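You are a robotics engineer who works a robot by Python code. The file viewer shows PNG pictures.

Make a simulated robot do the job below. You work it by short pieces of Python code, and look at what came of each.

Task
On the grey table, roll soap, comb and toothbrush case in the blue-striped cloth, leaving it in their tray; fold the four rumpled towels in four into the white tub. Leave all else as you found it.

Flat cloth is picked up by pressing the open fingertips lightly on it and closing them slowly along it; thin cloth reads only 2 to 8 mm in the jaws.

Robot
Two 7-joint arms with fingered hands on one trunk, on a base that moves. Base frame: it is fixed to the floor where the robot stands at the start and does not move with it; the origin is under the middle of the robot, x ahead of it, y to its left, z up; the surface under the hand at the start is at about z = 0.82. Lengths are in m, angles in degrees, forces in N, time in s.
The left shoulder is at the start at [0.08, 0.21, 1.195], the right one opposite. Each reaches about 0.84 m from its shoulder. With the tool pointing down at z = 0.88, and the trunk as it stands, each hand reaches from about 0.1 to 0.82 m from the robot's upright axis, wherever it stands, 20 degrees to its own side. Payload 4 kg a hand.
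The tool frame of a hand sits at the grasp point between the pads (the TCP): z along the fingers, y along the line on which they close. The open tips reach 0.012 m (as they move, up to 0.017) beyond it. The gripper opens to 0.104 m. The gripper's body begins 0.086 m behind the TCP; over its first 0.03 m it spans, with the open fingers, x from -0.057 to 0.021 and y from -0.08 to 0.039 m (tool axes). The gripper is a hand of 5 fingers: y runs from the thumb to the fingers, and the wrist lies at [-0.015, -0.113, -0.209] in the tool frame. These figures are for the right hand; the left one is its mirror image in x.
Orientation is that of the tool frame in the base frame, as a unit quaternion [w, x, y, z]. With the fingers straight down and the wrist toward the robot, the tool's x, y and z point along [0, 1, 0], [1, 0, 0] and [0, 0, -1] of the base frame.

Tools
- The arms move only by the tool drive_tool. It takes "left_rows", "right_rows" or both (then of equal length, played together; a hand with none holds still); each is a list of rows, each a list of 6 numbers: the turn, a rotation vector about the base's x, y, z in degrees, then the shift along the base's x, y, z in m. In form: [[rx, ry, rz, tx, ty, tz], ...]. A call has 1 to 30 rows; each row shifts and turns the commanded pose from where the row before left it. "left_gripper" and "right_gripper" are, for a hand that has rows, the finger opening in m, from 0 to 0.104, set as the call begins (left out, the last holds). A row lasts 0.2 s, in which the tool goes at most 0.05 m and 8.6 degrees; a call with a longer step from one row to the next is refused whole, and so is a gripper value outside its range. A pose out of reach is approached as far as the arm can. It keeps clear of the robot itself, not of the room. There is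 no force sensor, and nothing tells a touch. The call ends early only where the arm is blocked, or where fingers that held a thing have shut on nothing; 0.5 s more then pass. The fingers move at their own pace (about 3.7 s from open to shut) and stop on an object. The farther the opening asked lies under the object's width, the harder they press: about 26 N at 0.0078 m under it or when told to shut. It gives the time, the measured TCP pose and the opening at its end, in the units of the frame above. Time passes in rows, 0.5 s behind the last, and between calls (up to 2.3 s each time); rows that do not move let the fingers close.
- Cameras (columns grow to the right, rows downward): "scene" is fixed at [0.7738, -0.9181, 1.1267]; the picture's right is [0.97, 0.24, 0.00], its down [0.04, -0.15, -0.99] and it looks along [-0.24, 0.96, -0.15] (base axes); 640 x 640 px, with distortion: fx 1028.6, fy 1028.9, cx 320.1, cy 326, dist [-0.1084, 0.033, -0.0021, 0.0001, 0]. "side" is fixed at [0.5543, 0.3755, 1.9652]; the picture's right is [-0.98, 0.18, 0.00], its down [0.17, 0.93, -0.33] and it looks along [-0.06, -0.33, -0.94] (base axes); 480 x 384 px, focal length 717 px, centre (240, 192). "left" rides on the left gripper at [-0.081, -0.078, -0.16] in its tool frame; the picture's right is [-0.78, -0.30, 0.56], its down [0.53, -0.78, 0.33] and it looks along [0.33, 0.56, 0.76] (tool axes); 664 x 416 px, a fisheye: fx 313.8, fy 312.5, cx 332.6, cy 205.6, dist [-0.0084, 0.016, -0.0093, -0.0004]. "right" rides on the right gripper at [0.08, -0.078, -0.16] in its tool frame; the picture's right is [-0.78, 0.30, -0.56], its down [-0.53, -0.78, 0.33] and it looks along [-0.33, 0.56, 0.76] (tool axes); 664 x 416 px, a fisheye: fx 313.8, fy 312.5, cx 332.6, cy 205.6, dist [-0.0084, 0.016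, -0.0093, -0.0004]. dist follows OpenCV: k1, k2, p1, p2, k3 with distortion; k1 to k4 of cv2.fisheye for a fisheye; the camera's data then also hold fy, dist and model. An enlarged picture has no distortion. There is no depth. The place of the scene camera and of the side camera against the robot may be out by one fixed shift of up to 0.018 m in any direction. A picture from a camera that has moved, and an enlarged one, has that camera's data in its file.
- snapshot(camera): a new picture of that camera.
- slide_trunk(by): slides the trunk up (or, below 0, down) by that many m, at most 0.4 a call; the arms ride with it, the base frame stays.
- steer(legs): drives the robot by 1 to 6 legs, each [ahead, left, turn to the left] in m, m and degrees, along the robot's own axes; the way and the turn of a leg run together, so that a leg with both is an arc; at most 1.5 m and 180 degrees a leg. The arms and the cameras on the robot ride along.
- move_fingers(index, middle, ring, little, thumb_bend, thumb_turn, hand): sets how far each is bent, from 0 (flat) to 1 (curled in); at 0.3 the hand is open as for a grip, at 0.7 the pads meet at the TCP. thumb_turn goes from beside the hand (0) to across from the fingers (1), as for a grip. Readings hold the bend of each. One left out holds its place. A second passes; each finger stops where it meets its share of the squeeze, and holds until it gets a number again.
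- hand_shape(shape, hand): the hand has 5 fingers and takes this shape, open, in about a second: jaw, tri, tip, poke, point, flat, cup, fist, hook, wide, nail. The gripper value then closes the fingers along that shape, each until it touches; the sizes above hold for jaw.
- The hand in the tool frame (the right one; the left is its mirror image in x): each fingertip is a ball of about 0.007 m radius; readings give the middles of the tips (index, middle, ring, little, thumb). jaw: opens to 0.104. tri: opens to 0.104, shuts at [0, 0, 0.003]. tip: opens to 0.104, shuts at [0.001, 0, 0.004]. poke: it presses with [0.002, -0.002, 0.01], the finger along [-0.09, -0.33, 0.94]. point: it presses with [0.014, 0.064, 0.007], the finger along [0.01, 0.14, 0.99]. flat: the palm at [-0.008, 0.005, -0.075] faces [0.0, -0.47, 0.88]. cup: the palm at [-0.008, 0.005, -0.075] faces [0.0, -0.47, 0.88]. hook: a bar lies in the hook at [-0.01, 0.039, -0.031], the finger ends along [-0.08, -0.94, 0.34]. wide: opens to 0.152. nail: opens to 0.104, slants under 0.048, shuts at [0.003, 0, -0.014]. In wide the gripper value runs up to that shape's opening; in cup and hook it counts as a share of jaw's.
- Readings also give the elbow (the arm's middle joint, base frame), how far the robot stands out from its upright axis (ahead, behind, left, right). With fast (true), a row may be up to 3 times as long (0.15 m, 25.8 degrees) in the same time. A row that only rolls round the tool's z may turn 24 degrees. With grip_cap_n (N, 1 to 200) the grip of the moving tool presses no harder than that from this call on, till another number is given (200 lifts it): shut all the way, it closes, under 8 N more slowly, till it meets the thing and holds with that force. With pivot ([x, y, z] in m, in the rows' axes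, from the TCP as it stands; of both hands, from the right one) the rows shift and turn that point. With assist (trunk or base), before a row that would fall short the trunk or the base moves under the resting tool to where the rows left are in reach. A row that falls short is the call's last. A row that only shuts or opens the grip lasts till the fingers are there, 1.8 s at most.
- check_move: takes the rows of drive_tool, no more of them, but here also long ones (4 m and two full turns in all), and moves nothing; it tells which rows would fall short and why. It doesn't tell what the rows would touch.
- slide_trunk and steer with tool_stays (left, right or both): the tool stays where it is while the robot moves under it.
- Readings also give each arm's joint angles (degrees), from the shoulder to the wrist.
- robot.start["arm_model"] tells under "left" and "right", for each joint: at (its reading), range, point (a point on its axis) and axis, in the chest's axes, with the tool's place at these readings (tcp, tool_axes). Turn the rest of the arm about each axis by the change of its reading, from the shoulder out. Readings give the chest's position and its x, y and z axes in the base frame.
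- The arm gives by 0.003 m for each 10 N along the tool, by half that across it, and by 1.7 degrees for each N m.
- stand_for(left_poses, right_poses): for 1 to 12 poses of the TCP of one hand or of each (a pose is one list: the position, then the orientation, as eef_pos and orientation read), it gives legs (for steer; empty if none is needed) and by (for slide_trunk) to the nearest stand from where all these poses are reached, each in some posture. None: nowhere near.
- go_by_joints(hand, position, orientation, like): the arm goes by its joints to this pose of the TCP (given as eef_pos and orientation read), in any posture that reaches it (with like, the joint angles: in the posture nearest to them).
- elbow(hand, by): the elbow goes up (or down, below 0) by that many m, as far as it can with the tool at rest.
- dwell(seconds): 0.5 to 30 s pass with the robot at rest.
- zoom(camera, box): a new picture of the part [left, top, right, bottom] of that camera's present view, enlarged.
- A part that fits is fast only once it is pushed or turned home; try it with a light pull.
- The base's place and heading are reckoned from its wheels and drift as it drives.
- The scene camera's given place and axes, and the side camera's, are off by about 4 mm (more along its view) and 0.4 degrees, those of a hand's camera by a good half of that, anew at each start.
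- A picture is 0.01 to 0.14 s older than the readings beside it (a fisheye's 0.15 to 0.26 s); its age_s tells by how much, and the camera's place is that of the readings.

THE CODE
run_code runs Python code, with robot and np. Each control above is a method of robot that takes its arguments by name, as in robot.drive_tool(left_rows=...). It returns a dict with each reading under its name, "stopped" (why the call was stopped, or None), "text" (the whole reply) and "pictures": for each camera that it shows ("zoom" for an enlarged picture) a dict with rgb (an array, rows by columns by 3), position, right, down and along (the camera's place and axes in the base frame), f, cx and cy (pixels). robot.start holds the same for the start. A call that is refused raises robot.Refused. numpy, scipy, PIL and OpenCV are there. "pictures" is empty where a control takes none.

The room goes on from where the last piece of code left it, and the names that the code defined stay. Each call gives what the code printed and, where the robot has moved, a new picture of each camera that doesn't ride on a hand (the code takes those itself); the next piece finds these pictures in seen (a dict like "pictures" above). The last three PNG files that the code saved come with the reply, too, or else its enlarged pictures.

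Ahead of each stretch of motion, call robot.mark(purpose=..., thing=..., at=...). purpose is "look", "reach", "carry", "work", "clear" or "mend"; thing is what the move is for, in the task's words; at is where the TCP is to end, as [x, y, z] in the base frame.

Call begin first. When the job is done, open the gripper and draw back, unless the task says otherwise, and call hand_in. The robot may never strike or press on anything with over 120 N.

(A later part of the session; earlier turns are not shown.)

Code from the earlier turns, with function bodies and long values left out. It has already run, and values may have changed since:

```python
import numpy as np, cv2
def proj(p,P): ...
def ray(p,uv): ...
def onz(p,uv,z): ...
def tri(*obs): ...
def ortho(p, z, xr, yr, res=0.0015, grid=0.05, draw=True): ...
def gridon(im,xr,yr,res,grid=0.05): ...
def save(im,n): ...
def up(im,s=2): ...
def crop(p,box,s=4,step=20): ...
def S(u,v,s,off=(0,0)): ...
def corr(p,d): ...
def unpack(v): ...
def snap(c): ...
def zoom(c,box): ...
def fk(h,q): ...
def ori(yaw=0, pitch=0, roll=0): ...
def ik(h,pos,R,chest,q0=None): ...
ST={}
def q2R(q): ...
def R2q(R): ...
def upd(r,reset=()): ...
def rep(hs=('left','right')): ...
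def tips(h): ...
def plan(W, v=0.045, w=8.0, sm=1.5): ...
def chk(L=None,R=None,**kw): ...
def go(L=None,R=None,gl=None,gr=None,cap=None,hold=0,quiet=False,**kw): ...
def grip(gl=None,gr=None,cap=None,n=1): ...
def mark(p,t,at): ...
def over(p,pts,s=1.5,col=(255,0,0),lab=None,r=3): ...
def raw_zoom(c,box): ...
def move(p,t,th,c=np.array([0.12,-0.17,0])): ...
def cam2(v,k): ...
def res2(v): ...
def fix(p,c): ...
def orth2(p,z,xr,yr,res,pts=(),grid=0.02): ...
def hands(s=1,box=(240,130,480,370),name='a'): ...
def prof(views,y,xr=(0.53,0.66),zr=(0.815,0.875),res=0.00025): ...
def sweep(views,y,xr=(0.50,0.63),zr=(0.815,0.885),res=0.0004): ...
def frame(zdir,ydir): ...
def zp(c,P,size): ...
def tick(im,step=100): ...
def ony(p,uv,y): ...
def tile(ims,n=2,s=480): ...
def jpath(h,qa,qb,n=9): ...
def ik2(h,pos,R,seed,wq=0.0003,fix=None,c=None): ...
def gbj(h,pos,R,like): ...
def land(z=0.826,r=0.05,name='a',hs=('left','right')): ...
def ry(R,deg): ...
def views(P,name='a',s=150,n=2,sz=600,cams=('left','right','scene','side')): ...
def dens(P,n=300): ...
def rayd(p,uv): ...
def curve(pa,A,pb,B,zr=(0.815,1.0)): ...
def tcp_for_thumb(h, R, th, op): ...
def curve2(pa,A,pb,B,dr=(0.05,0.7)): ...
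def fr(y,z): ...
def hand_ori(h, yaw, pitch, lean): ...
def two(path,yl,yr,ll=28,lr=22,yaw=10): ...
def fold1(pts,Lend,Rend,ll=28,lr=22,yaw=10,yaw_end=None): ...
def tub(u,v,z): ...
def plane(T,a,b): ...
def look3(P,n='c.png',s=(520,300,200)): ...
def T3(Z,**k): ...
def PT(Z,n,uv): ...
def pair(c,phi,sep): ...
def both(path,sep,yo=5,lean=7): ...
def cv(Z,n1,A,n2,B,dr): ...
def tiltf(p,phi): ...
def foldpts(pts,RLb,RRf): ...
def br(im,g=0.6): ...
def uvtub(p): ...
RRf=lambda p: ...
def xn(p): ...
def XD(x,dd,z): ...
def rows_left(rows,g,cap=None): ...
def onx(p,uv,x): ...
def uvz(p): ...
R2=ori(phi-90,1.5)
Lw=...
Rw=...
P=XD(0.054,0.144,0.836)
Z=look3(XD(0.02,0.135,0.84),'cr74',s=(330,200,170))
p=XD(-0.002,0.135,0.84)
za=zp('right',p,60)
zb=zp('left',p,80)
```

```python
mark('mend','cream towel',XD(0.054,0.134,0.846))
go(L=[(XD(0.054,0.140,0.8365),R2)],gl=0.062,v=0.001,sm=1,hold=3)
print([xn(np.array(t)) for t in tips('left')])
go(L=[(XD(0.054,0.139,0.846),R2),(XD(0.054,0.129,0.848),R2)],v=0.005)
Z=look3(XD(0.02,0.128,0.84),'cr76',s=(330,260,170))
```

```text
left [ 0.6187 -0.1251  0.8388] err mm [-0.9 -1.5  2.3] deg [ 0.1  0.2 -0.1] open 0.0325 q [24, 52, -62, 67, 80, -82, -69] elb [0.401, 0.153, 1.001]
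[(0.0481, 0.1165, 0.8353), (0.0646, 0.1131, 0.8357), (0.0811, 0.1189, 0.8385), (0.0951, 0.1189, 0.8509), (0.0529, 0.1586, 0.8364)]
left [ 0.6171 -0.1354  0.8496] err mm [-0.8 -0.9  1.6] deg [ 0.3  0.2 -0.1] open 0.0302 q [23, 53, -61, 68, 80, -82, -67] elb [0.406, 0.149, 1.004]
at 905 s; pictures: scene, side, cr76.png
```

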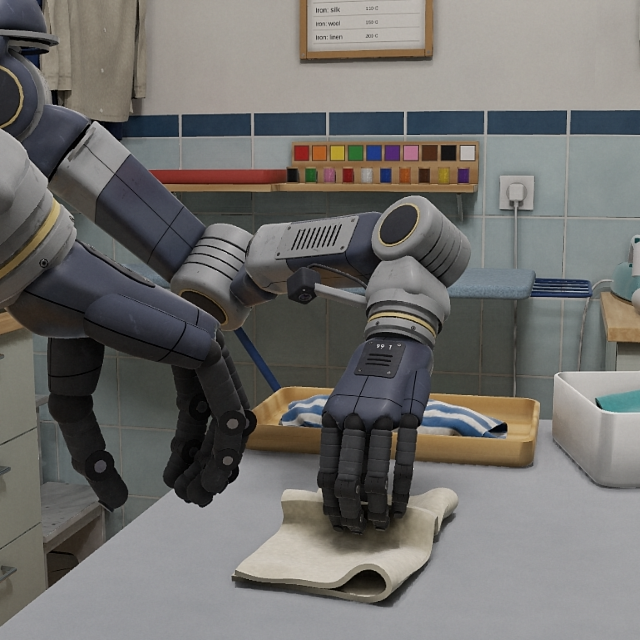

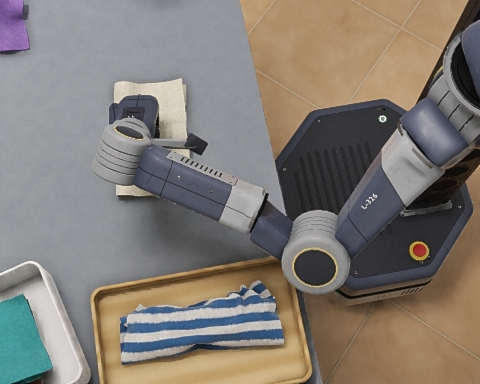

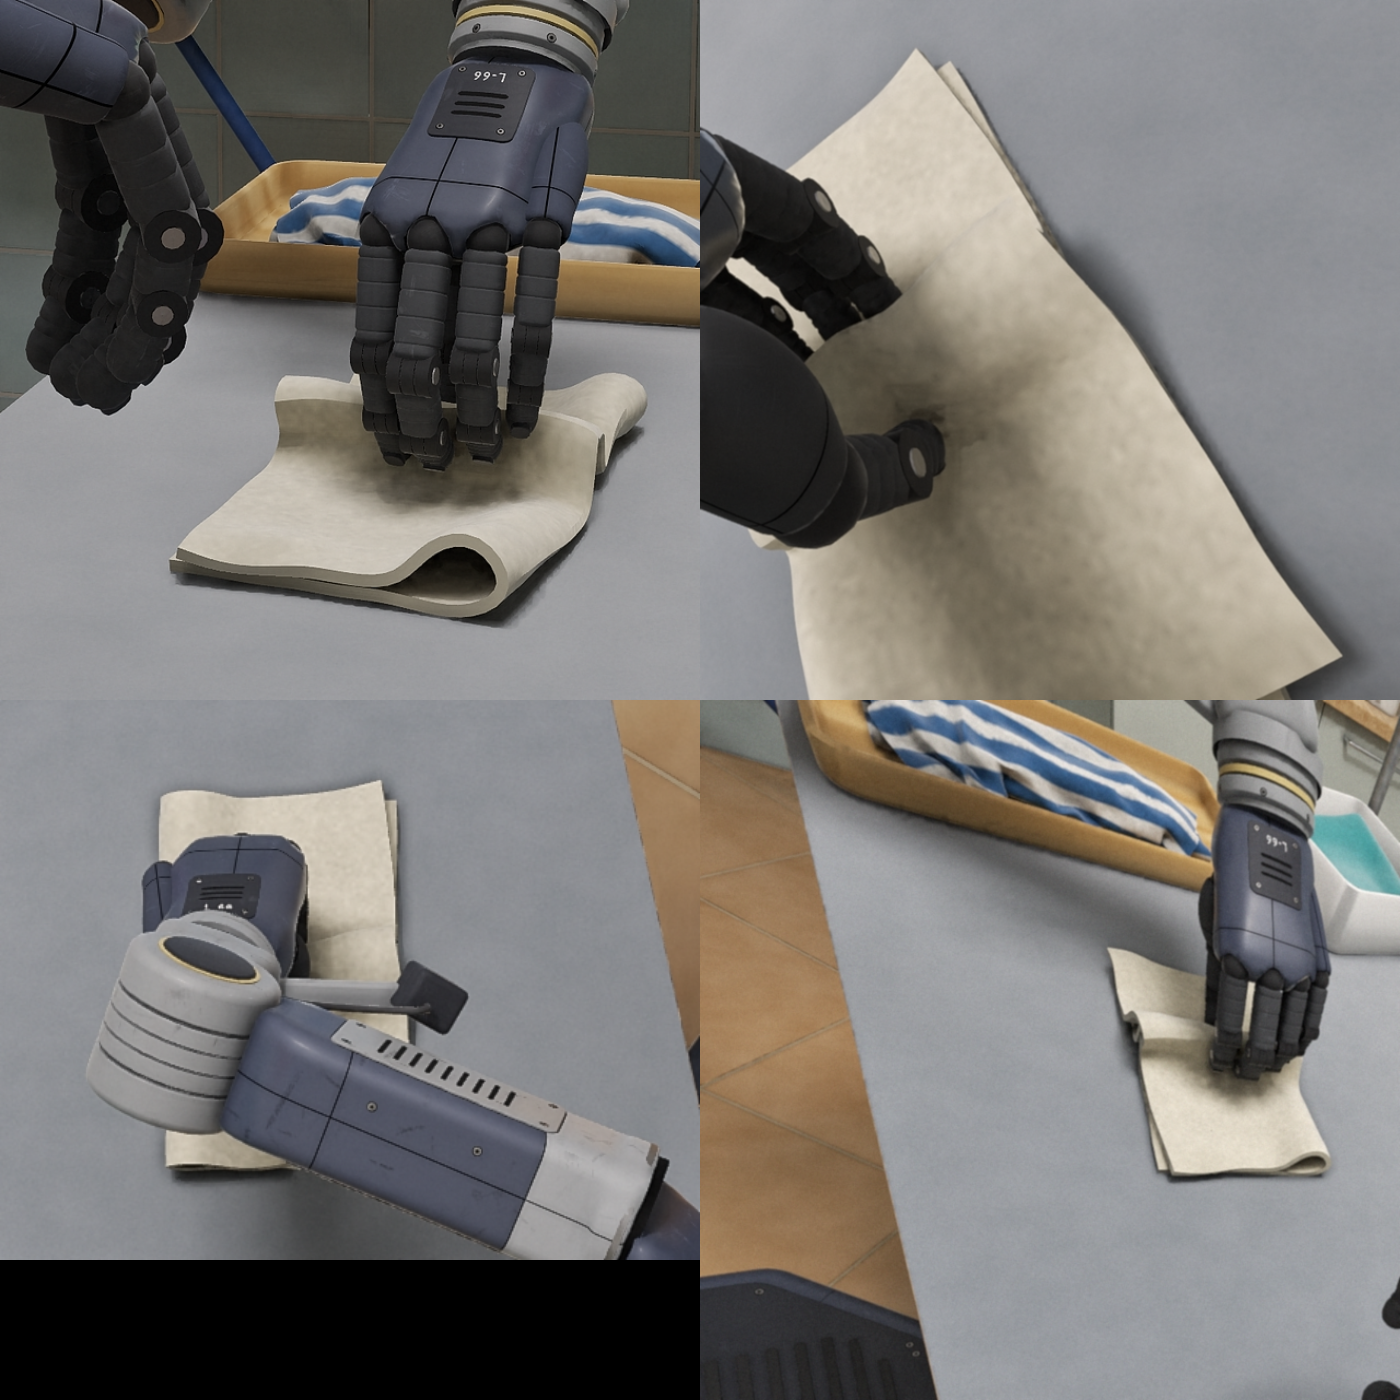

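```python
print('R end',xn(onz(*PT(Z,'a',(170,560)),0.8245)), xn(onz(*PT(Z,'c',(397,801)),0.8245)), xn(onz(*PT(Z,'b',(917,50)),0.829)))
print('L end',xn(onz(*PT(Z,'c',(172,1170)),0.828)), xn(onz(*PT(Z,'b',(1341,656)),0.831)),xn(onz(*PT(Z,'b',(1288,698)),0.8245)))
print('ridges',xn(T3(Z,a=(275,400),b=(1043,232),d=(1140,1040))),xn(T3(Z,a=(280,377),d=(1129,1013))))
print([xn(np.array(t)) for t in tips('left')],ST['left_bend'])
p=XD(-0.002,0.13,0.84)
za=zp('right',p,60); zb=zp('left',p,80)
save(tile([br(za['rgb']),br(zb['rgb'])],2,750),'cr77.png')
```

```text
R end (-0.004, 0.0187, 0.8245) (-0.0031, 0.0172, 0.8245) (0.0072, 0.0033, 0.829)
L end (0.1123, 0.2249, 0.828) (-0.0102, 0.2217, 0.831) (0.0036, 0.2259, 0.8245)
[ 0.557  -0.1398  0.8503] [0.0032 0.0027 0.003 ]
[ 0.5534 -0.1259  0.8575] [0.0009 0.0009]
ridges (-0.0054, 0.1146, 0.8503) (-0.0111, 0.1278, 0.8575)
[(0.0481, 0.1061, 0.846), (0.0644, 0.1038, 0.8475), (0.0819, 0.1099, 0.8501), (0.095, 0.1085, 0.8617), (0.0525, 0.1498, 0.8455)] [0.59, 0.57, 0.62, 0.62, 0.6, 1.0]
at 905 s; pictures: cr77.png
```

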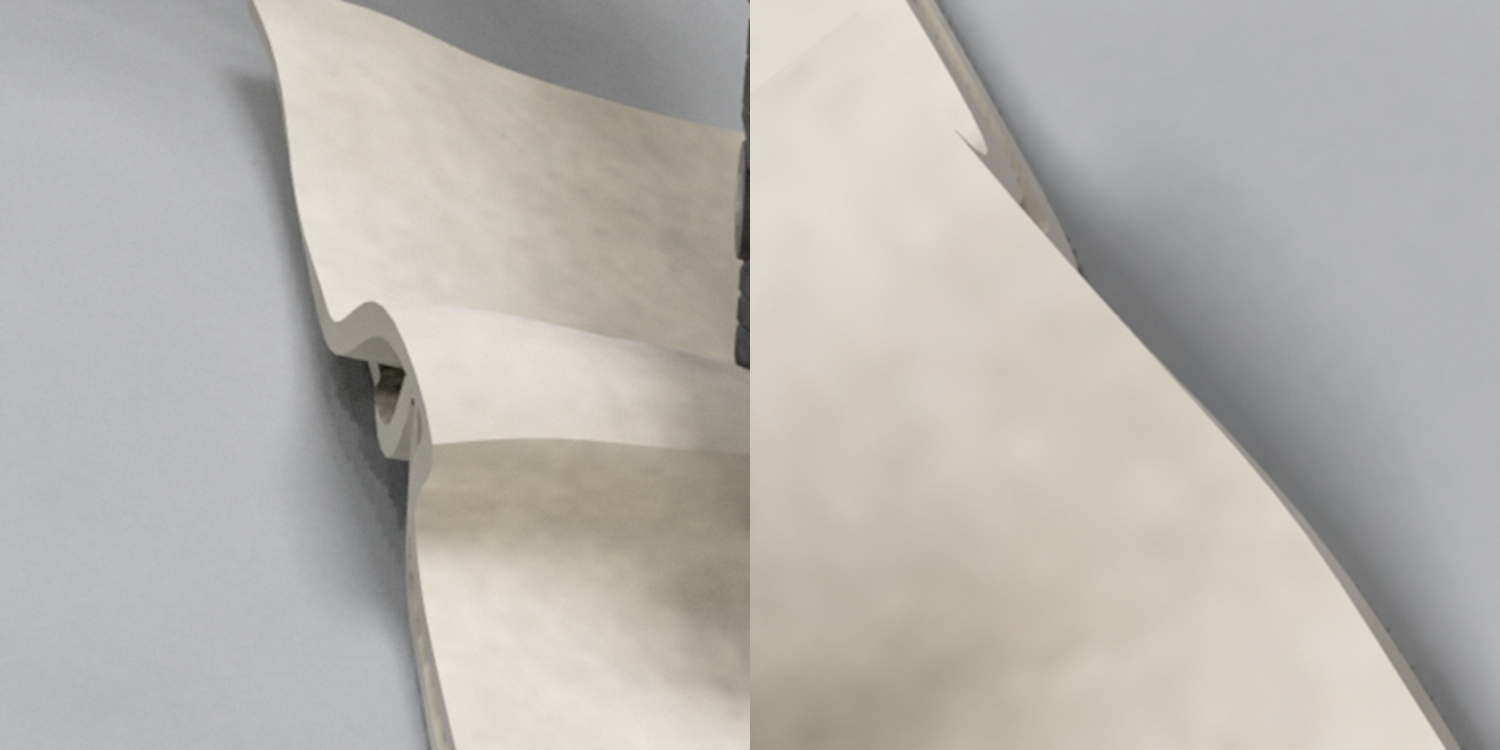

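```python
P=XD(0.054,0.1235,0.8375)
mark('work','cream towel',P)
go(L=[(XD(0.054,0.1235,0.847),R2),(P,R2)],gl=0.035,v=0.004)
print([xn(np.array(t)) for t in tips('left')])
grip(gl=0.0,cap=20,n=1)
T=tips('left'); print([xn(np.array(t)) for t in T], np.linalg.norm(np.array(T[0])-np.array(T[4])))
go(L=[(XD(0.054,0.122,0.866),R2)],v=0.006)
T=tips('left'); print(np.linalg.norm(np.array(T[0])-np.array(T[4])))
Z=look3(XD(0.02,0.122,0.85),'cr78',s=(330,230,170))
p=XD(-0.002,0.122,0.855)
za=zp('right',p,70); save(br(za['rgb']),'cr79.png')
```

```text
left [ 0.6164 -0.1411  0.8399] err mm [-0.7 -1.2  2.4] deg [ 0.1  0.3 -0.1] open 0.0347 q [22, 52, -61, 67, 79, -81, -67] elb [0.405, 0.145, 1.0]
[(0.0468, 0.0973, 0.8364), (0.0645, 0.0981, 0.8378), (0.0818, 0.0969, 0.8403), (0.0959, 0.0956, 0.8522), (0.0531, 0.1469, 0.8364)]
left [ 0.6168 -0.1413  0.8409] err mm [-0.3 -1.4  3.4] deg [ 0.1  0.2 -0.1] open 0.0 q [22, 52, -61, 67, 79, -81, -67] elb [0.405, 0.145, 1.001]
[(0.0432, 0.1178, 0.8362), (0.0651, 0.1154, 0.8353), (0.0807, 0.1203, 0.8401), (0.0961, 0.1196, 0.8528), (0.0529, 0.1371, 0.8361)] 0.021604166264866657
left [ 0.6159 -0.1425  0.8677] err mm [-1.  -1.1  1.7] deg [ 0.3  0.2 -0.1] open 0.0 q [22, 54, -61, 70, 81, -82, -64] elb [0.412, 0.15, 1.012]
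0.020043203336792235
at 910 s; pictures: scene, side, cr78.png, cr79.png
```

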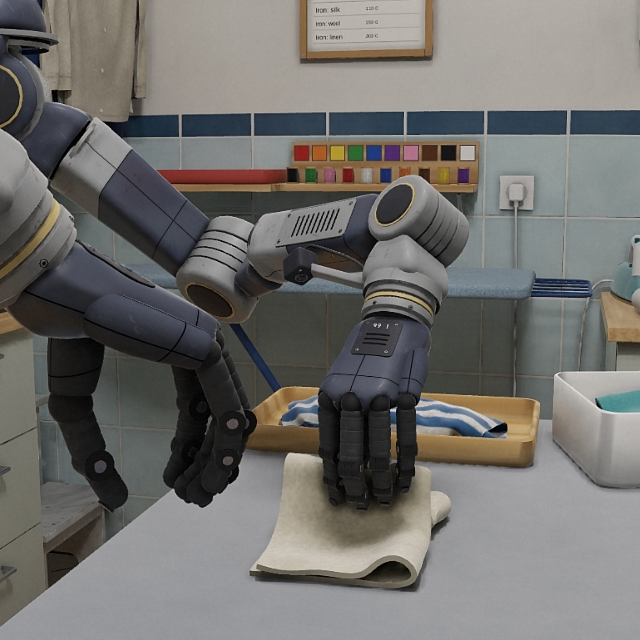

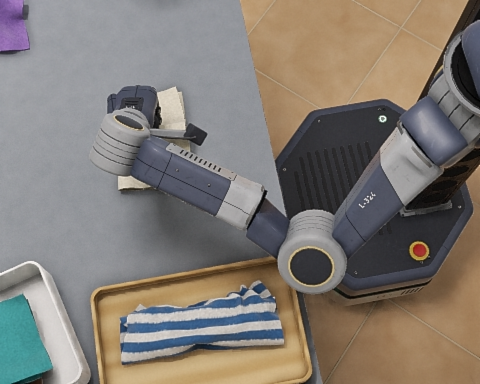

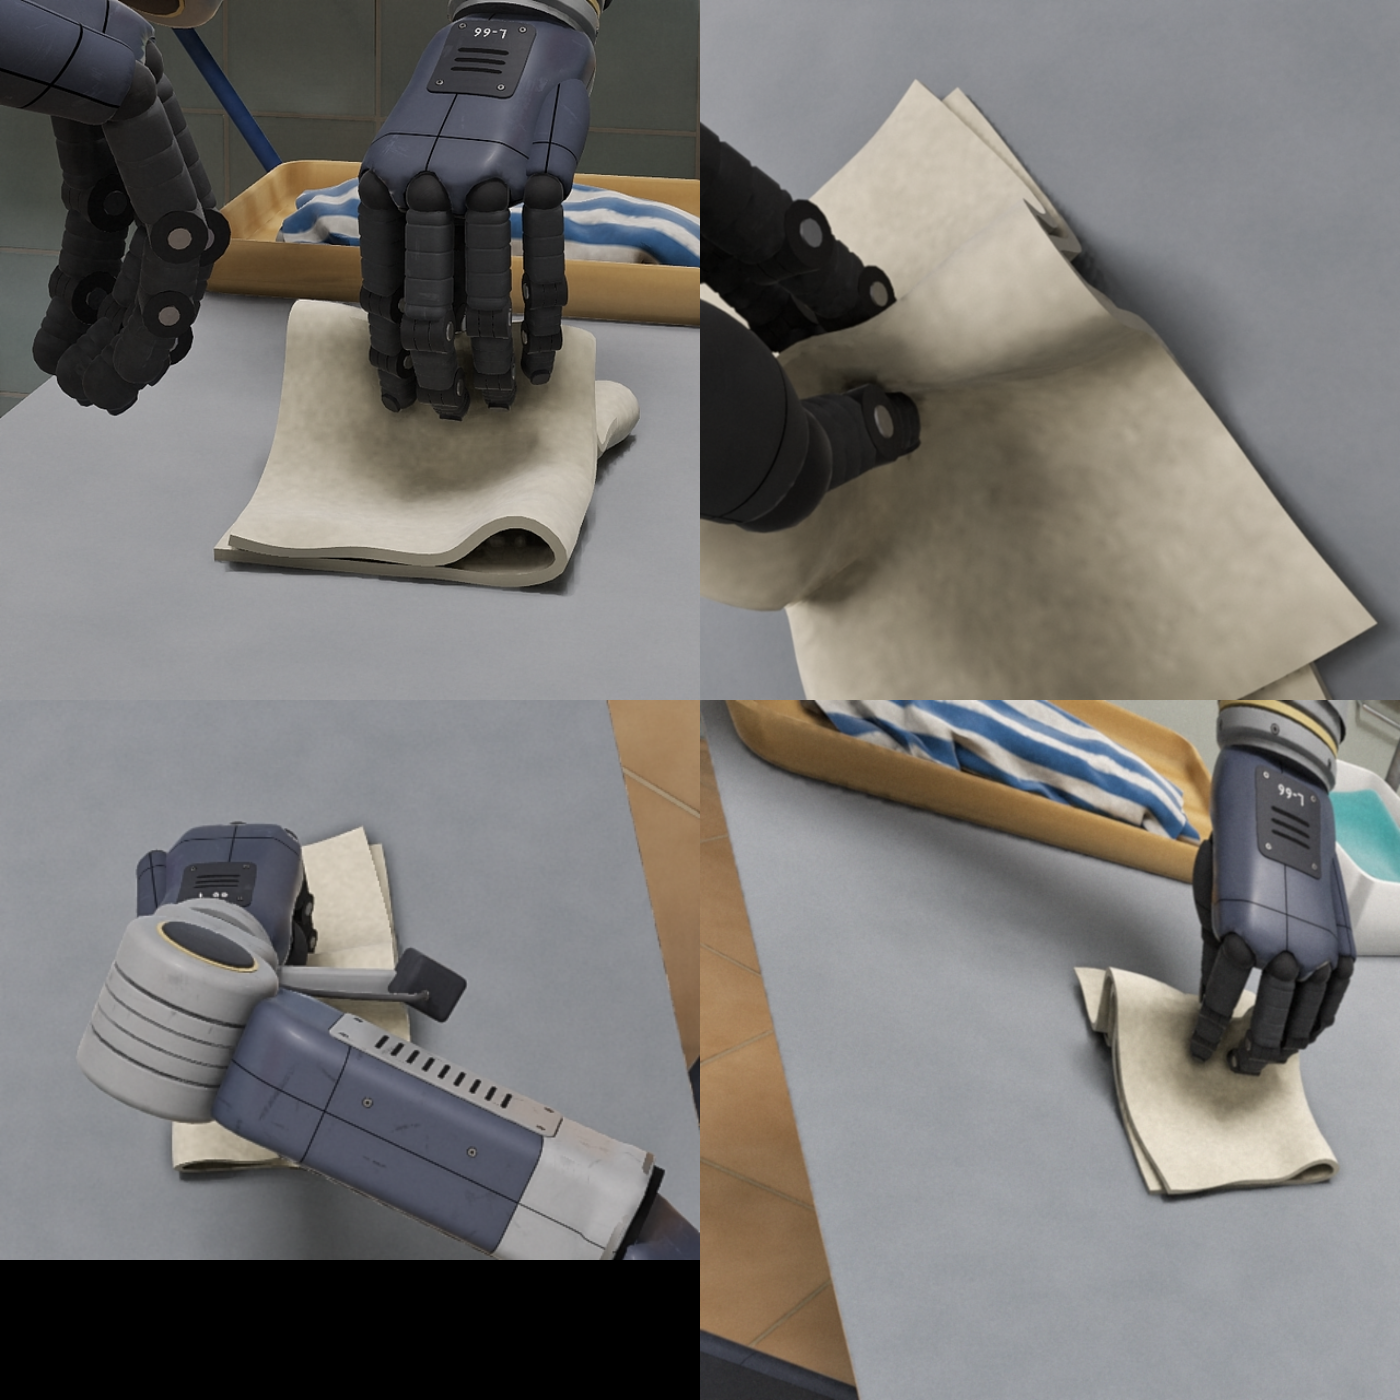

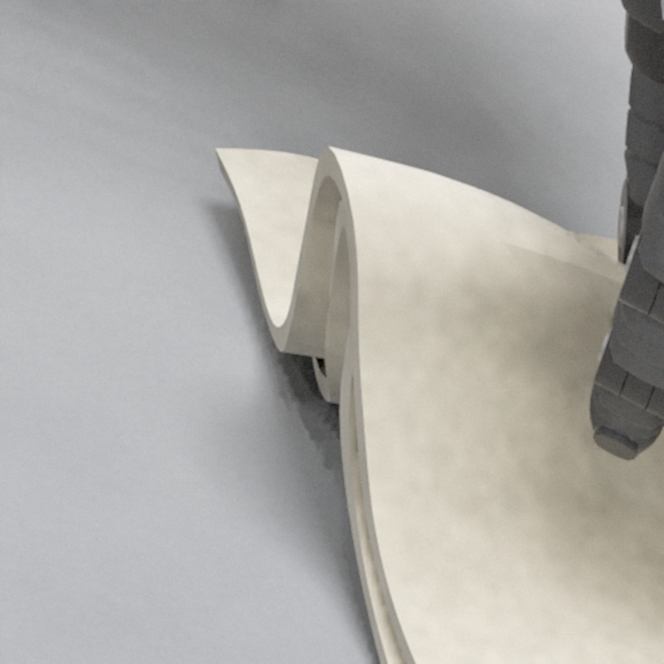

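```python
mark('carry','cream towel',(0.70,-0.07,1.0))
go(L=[(XD(0.054,0.122,0.905),R2)],v=0.008,quiet=True)
za=zp('right',XD(-0.002,0.122,0.875),90); zb=zp('left',XD(0.0,0.122,0.875),200)
save(tile([br(za['rgb']),zb['rgb']],2,700),'cr80.png')
T=tips('left'); print(np.linalg.norm(np.array(T[0])-np.array(T[4])))
```

```text
0.020043203336792235
at 912 s; pictures: scene, side, cr80.png
```

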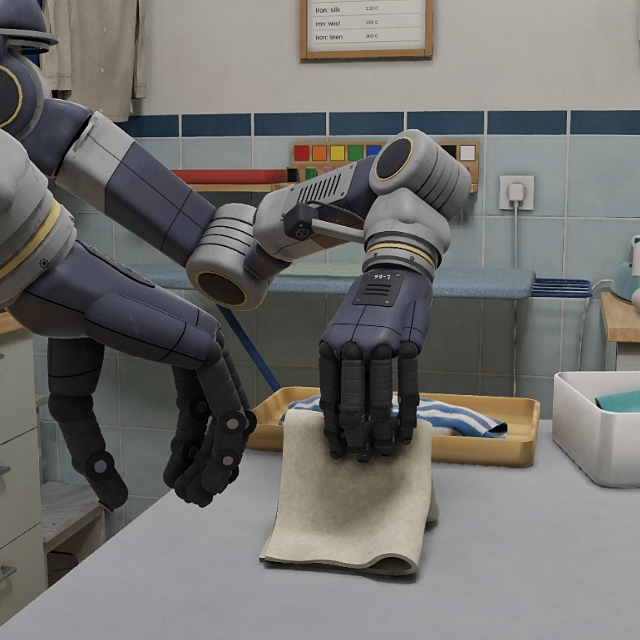

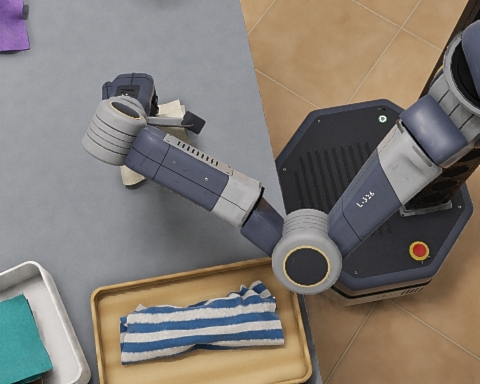

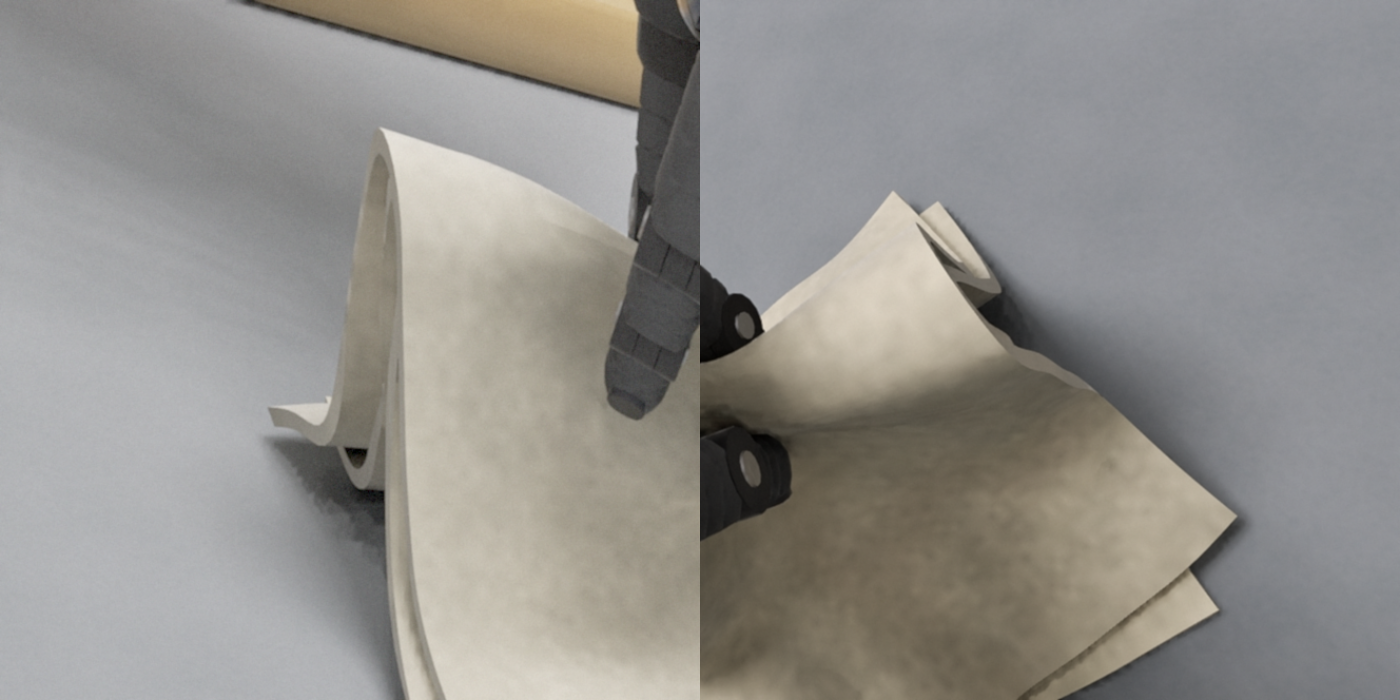

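```python
Lw=[(XD(0.056,0.122,0.955),R2),(np.array([0.65,-0.115,0.992]),ori(-75,4)),(np.array([0.70,-0.07,1.012]),ori(-45,8))]
mark('carry','cream towel',Lw[-1][0])
go(L=Lw,v=0.02,w=6,gl=0.0,cap=10)
T=tips('left'); print(np.linalg.norm(np.array(T[0])-np.array(T[4])))
Z=look3(np.array([0.70,-0.07,0.97]),'cr81',s=(260,220,170))
```

```text
left [ 0.6995 -0.0711  1.0143] err mm [-0.5 -1.1  2.3] deg [-0.1  0.2 -0.1] open 0.0 q [33, 62, -52, 86, 63, -76, -9] elb [0.409, 0.196, 1.044]
0.02196952434623926
at 915 s; pictures: scene, side, cr81.png
```

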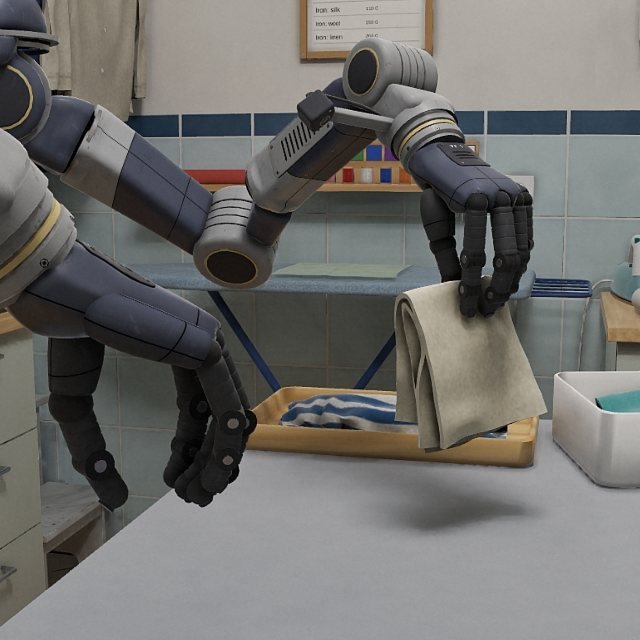

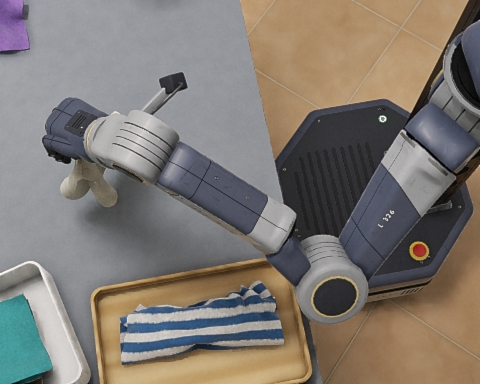

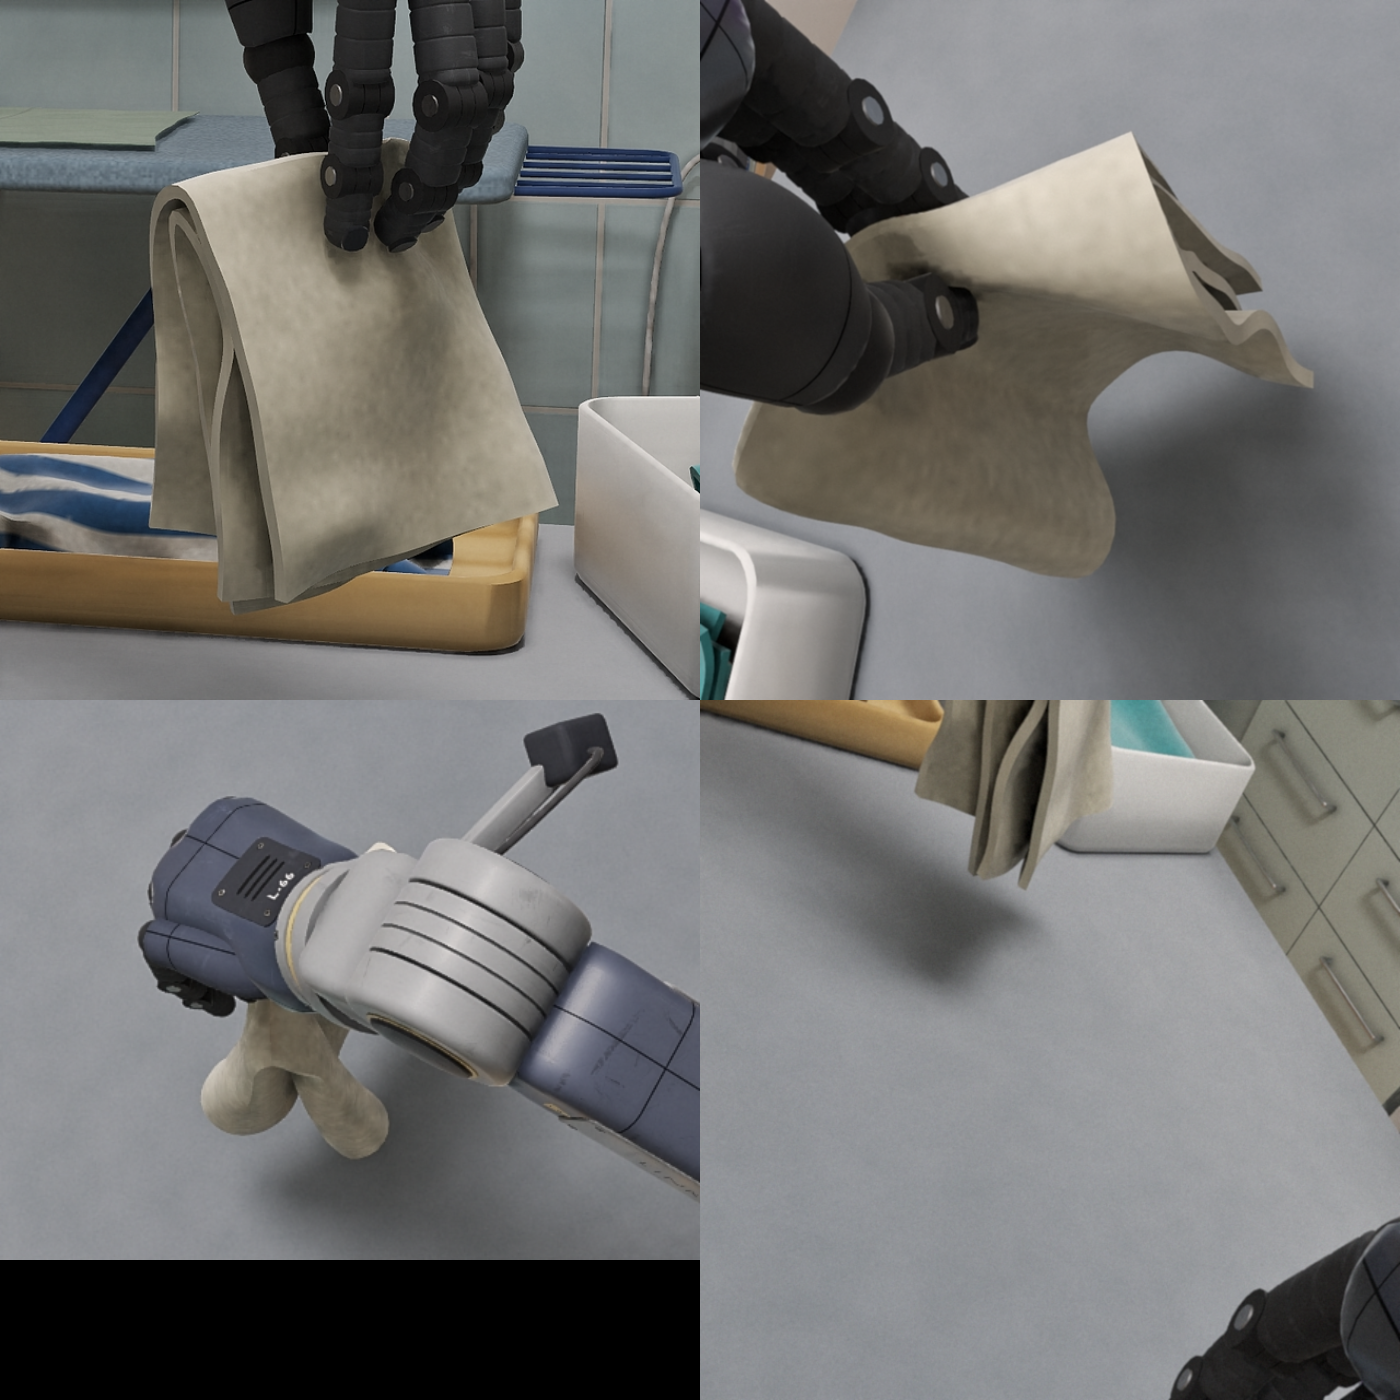

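```python
Lw=[(np.array([0.755,0.02,1.032]),ori(-15,6)),(np.array([0.805,0.11,1.03]),ori(12,0)),(np.array(tub(-0.062,-0.006,1.008)),ori(26,-4))]
Rw=[(np.array([0.62,-0.415,0.96]),hand_ori('right',43,10,4)),(np.array([0.69,-0.395,0.955]),hand_ori('right',45,17,2)),(np.array([0.745,-0.38,0.95]),hand_ori('right',45,25,0))]
chk(L=Lw,R=Rw,v=0.022,w=6)
mark('carry','cream towel',Lw[-1][0])
go(L=Lw,R=Rw,v=0.022,w=6,hold=2)
Z=look3(np.array(tub(-0.05,0,0.92)),'cr82',s=(260,260,220))
zr=zp('right',np.array(tub(-0.05,0,0.93)),110); save(zr['rgb'],'cr83.png')
```

```text
14 rows: every row is in reach
left fingertips at the last pose, as now bent (base frame): [[0.831, 0.147, 1.005], [0.825, 0.164, 1.003], [0.813, 0.175, 1.009], [0.808, 0.19, 1.022], [0.809, 0.146, 1.007]]
right fingertips at the last pose, as now bent (base frame): [[0.753, -0.363, 0.954], [0.765, -0.375, 0.954], [0.777, -0.387, 0.958], [0.785, -0.4, 0.969], [0.734, -0.391, 0.939]]
left [0.8243 0.1511 1.0096] err mm [-0.4 -0.1  1.6] deg [-0.5  0.1 -0.3] open 0.0 q [27, 79, -51, 47, 35, -81, 34] elb [0.452, 0.189, 1.123]
right [ 0.7452 -0.3796  0.9492] err mm [ 0.2  0.4 -0.8] deg [0.  0.1 0.2] open 0.0213 q [57, 71, -87, 74, 116, -38, -52] elb [0.334, -0.627, 1.098]
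at 920 s; pictures: scene, side, cr82.png, cr83.png
```

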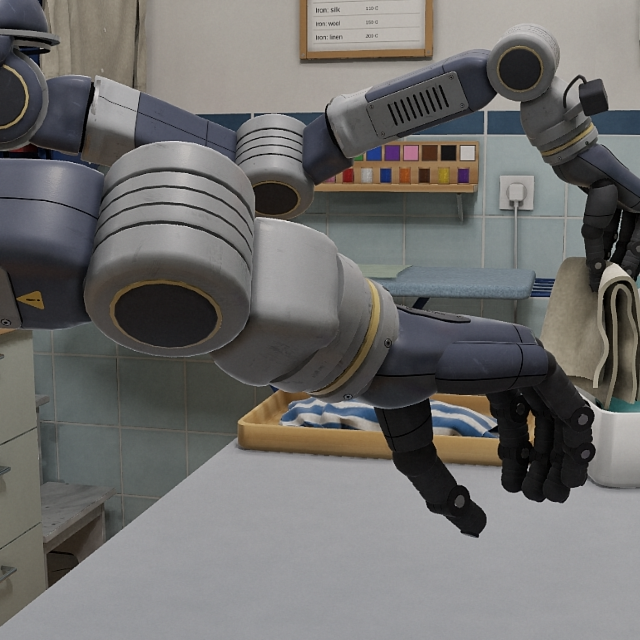

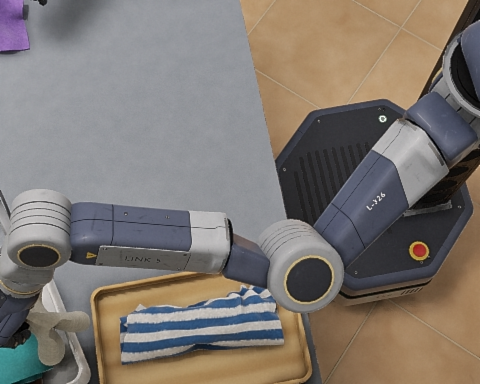

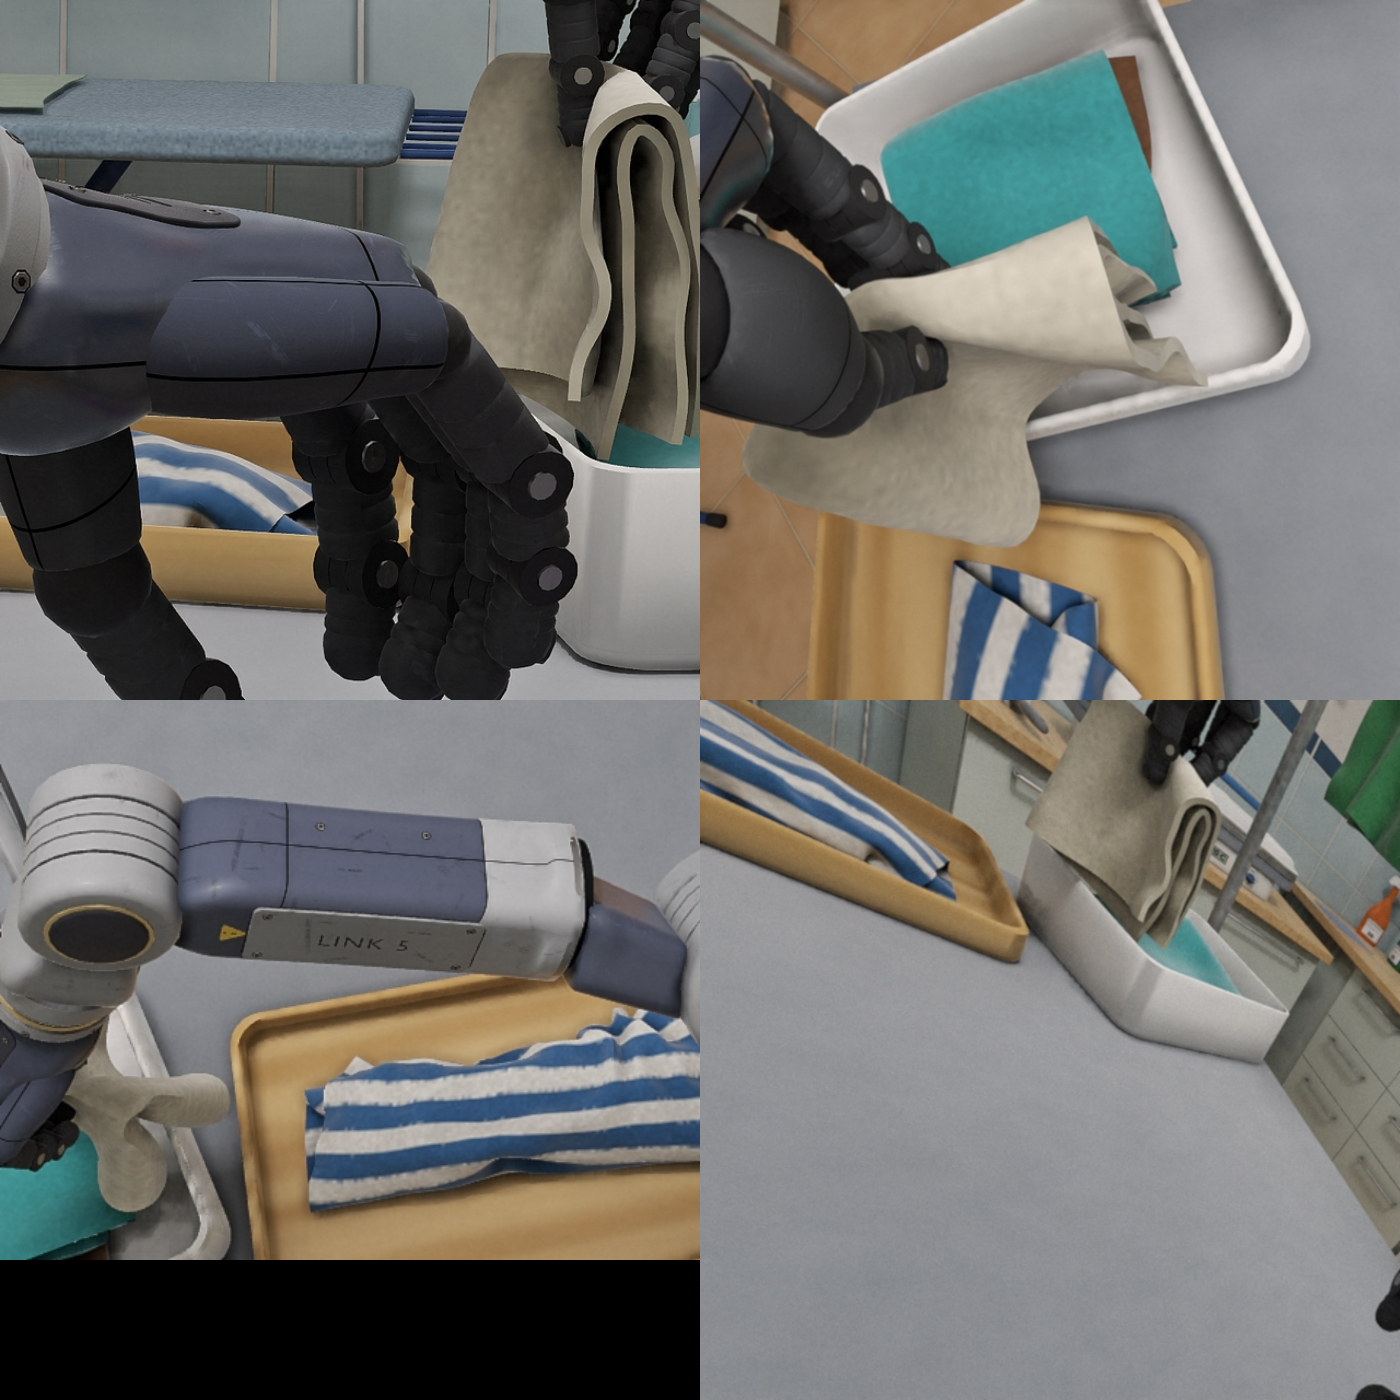

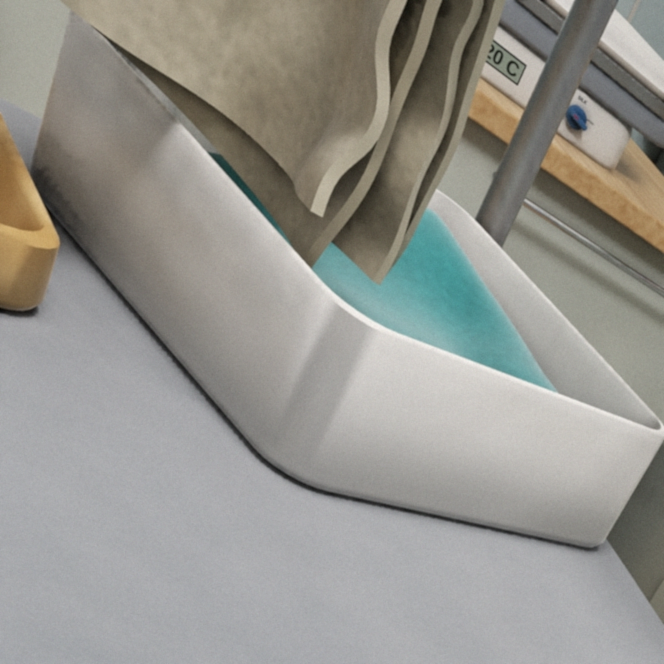

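```python
for nm,a,dd in [('L1',(575,402),(316,215)),('L2',(604,457),(303,265)),('L3',(677,443),(378,281))]:
    r=tri(PT(Z,'a',a),(zr,dd)); print(nm,uvz(r[0]),np.round(r[1],4))
r=tri(PT(Z,'b',(1207,382)),(zr,(316,215)),PT(Z,'a',(575,402))); print('L1',uvz(r[0]),r[1])
r=tri(PT(Z,'b',(1155,292)),(zr,(378,281)),PT(Z,'a',(677,443))); print('L3/4',uvz(r[0]),r[1])
p=T3(Z,b=(1020,540),c=(222,1098),d=(1028,823)); print('thumb-half end',uvz(p))
print('finger-half end',[uvz(onz(*PT(Z,'c',uv),0.908)) for uv in [(102,1180),(135,1212),(165,1170)]])
print('teal',[uvz(onz(*PT(Z,'b',uv),z)) for uv,z in [((1102,50),0.875),((885,148),0.885),((1180,283),0.86)]],uvz(onz(*PT(Z,'c',(135,1218)),0.872)))
print('rim',[uvz(onz(*PT(Z,'b',uv),0.897)) for uv in [(1150,5),(1230,190),(1300,330),(1200,383),(1040,420),(825,120),(950,50)]])
```

```text
L1 (-0.091, -0.056, 0.91) [0.0013 0.0013]
L2 (-0.073, -0.036, 0.884) [0.002 0.002]
L3 (-0.049, -0.045, 0.892) [0.001 0.001]
L1 (-0.095, -0.062, 0.912) [0.0015, 0.0013, 0.0025]
L3/4 (-0.055, -0.054, 0.894) [0.003, 0.0008, 0.0037]
[0.7456 0.1624 0.9125] [0.0034 0.0033 0.0041]
thumb-half end (-0.135, 0.025, 0.912)
finger-half end [(-0.053, 0.039, 0.908), (-0.064, 0.064, 0.908), (-0.087, 0.049, 0.908)]
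teal [(0.067, -0.066, 0.875), (0.064, 0.06, 0.885), (-0.051, -0.059, 0.86)] (-0.056, 0.06, 0.872)
rim [(0.064, -0.094, 0.897), (-0.029, -0.093, 0.897), (-0.086, -0.096, 0.897), (-0.095, -0.057, 0.897), (-0.095, 0.007, 0.897), (0.091, 0.088, 0.897), (0.094, 0.003, 0.897)]
at 920 s; pictures: none, as the robot has not moved
```

```python
Lw=[(np.array(tub(-0.056,-0.006,0.992)),ori(22,-3)),(np.array(tub(-0.054,-0.006,0.972)),ori(22,-2)),(np.array(tub(-0.034,-0.006,0.961)),ori(21,1)),(np.array(tub(0.0,-0.005,0.941)),ori(18,7))]
Lw2=[(np.array(tub(0.03,-0.005,0.916)),ori(15,14)),(np.array(tub(0.046,-0.005,0.898)),ori(14,18))]
chk(L=Lw+Lw2,v=0.012,w=4)
mark('carry','cream towel',Lw2[-1][0])
go(L=Lw,v=0.008,w=4)
Z=look3(np.array(tub(-0.04,0,0.90)),'cr84',s=(260,260,220))
zr=zp('right',np.array(tub(-0.04,0,0.92)),110); save(zr['rgb'],'cr85.png')
```

```text
16 rows: every row is in reach
left fingertips at the last pose, as now bent (base frame): [[0.934, 0.174, 0.897], [0.934, 0.193, 0.896], [0.923, 0.207, 0.899], [0.917, 0.22, 0.912], [0.914, 0.182, 0.891]]
left [0.8836 0.1677 0.9427] err mm [-0.7 -0.5  1.7] deg [-0.2  0.1  0.2] open 0.0 q [24, 73, -52, 37, 31, -56, 27] elb [0.449, 0.174, 1.0929]
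at 923 s; pictures: scene, side, cr84.png, cr85.png
```

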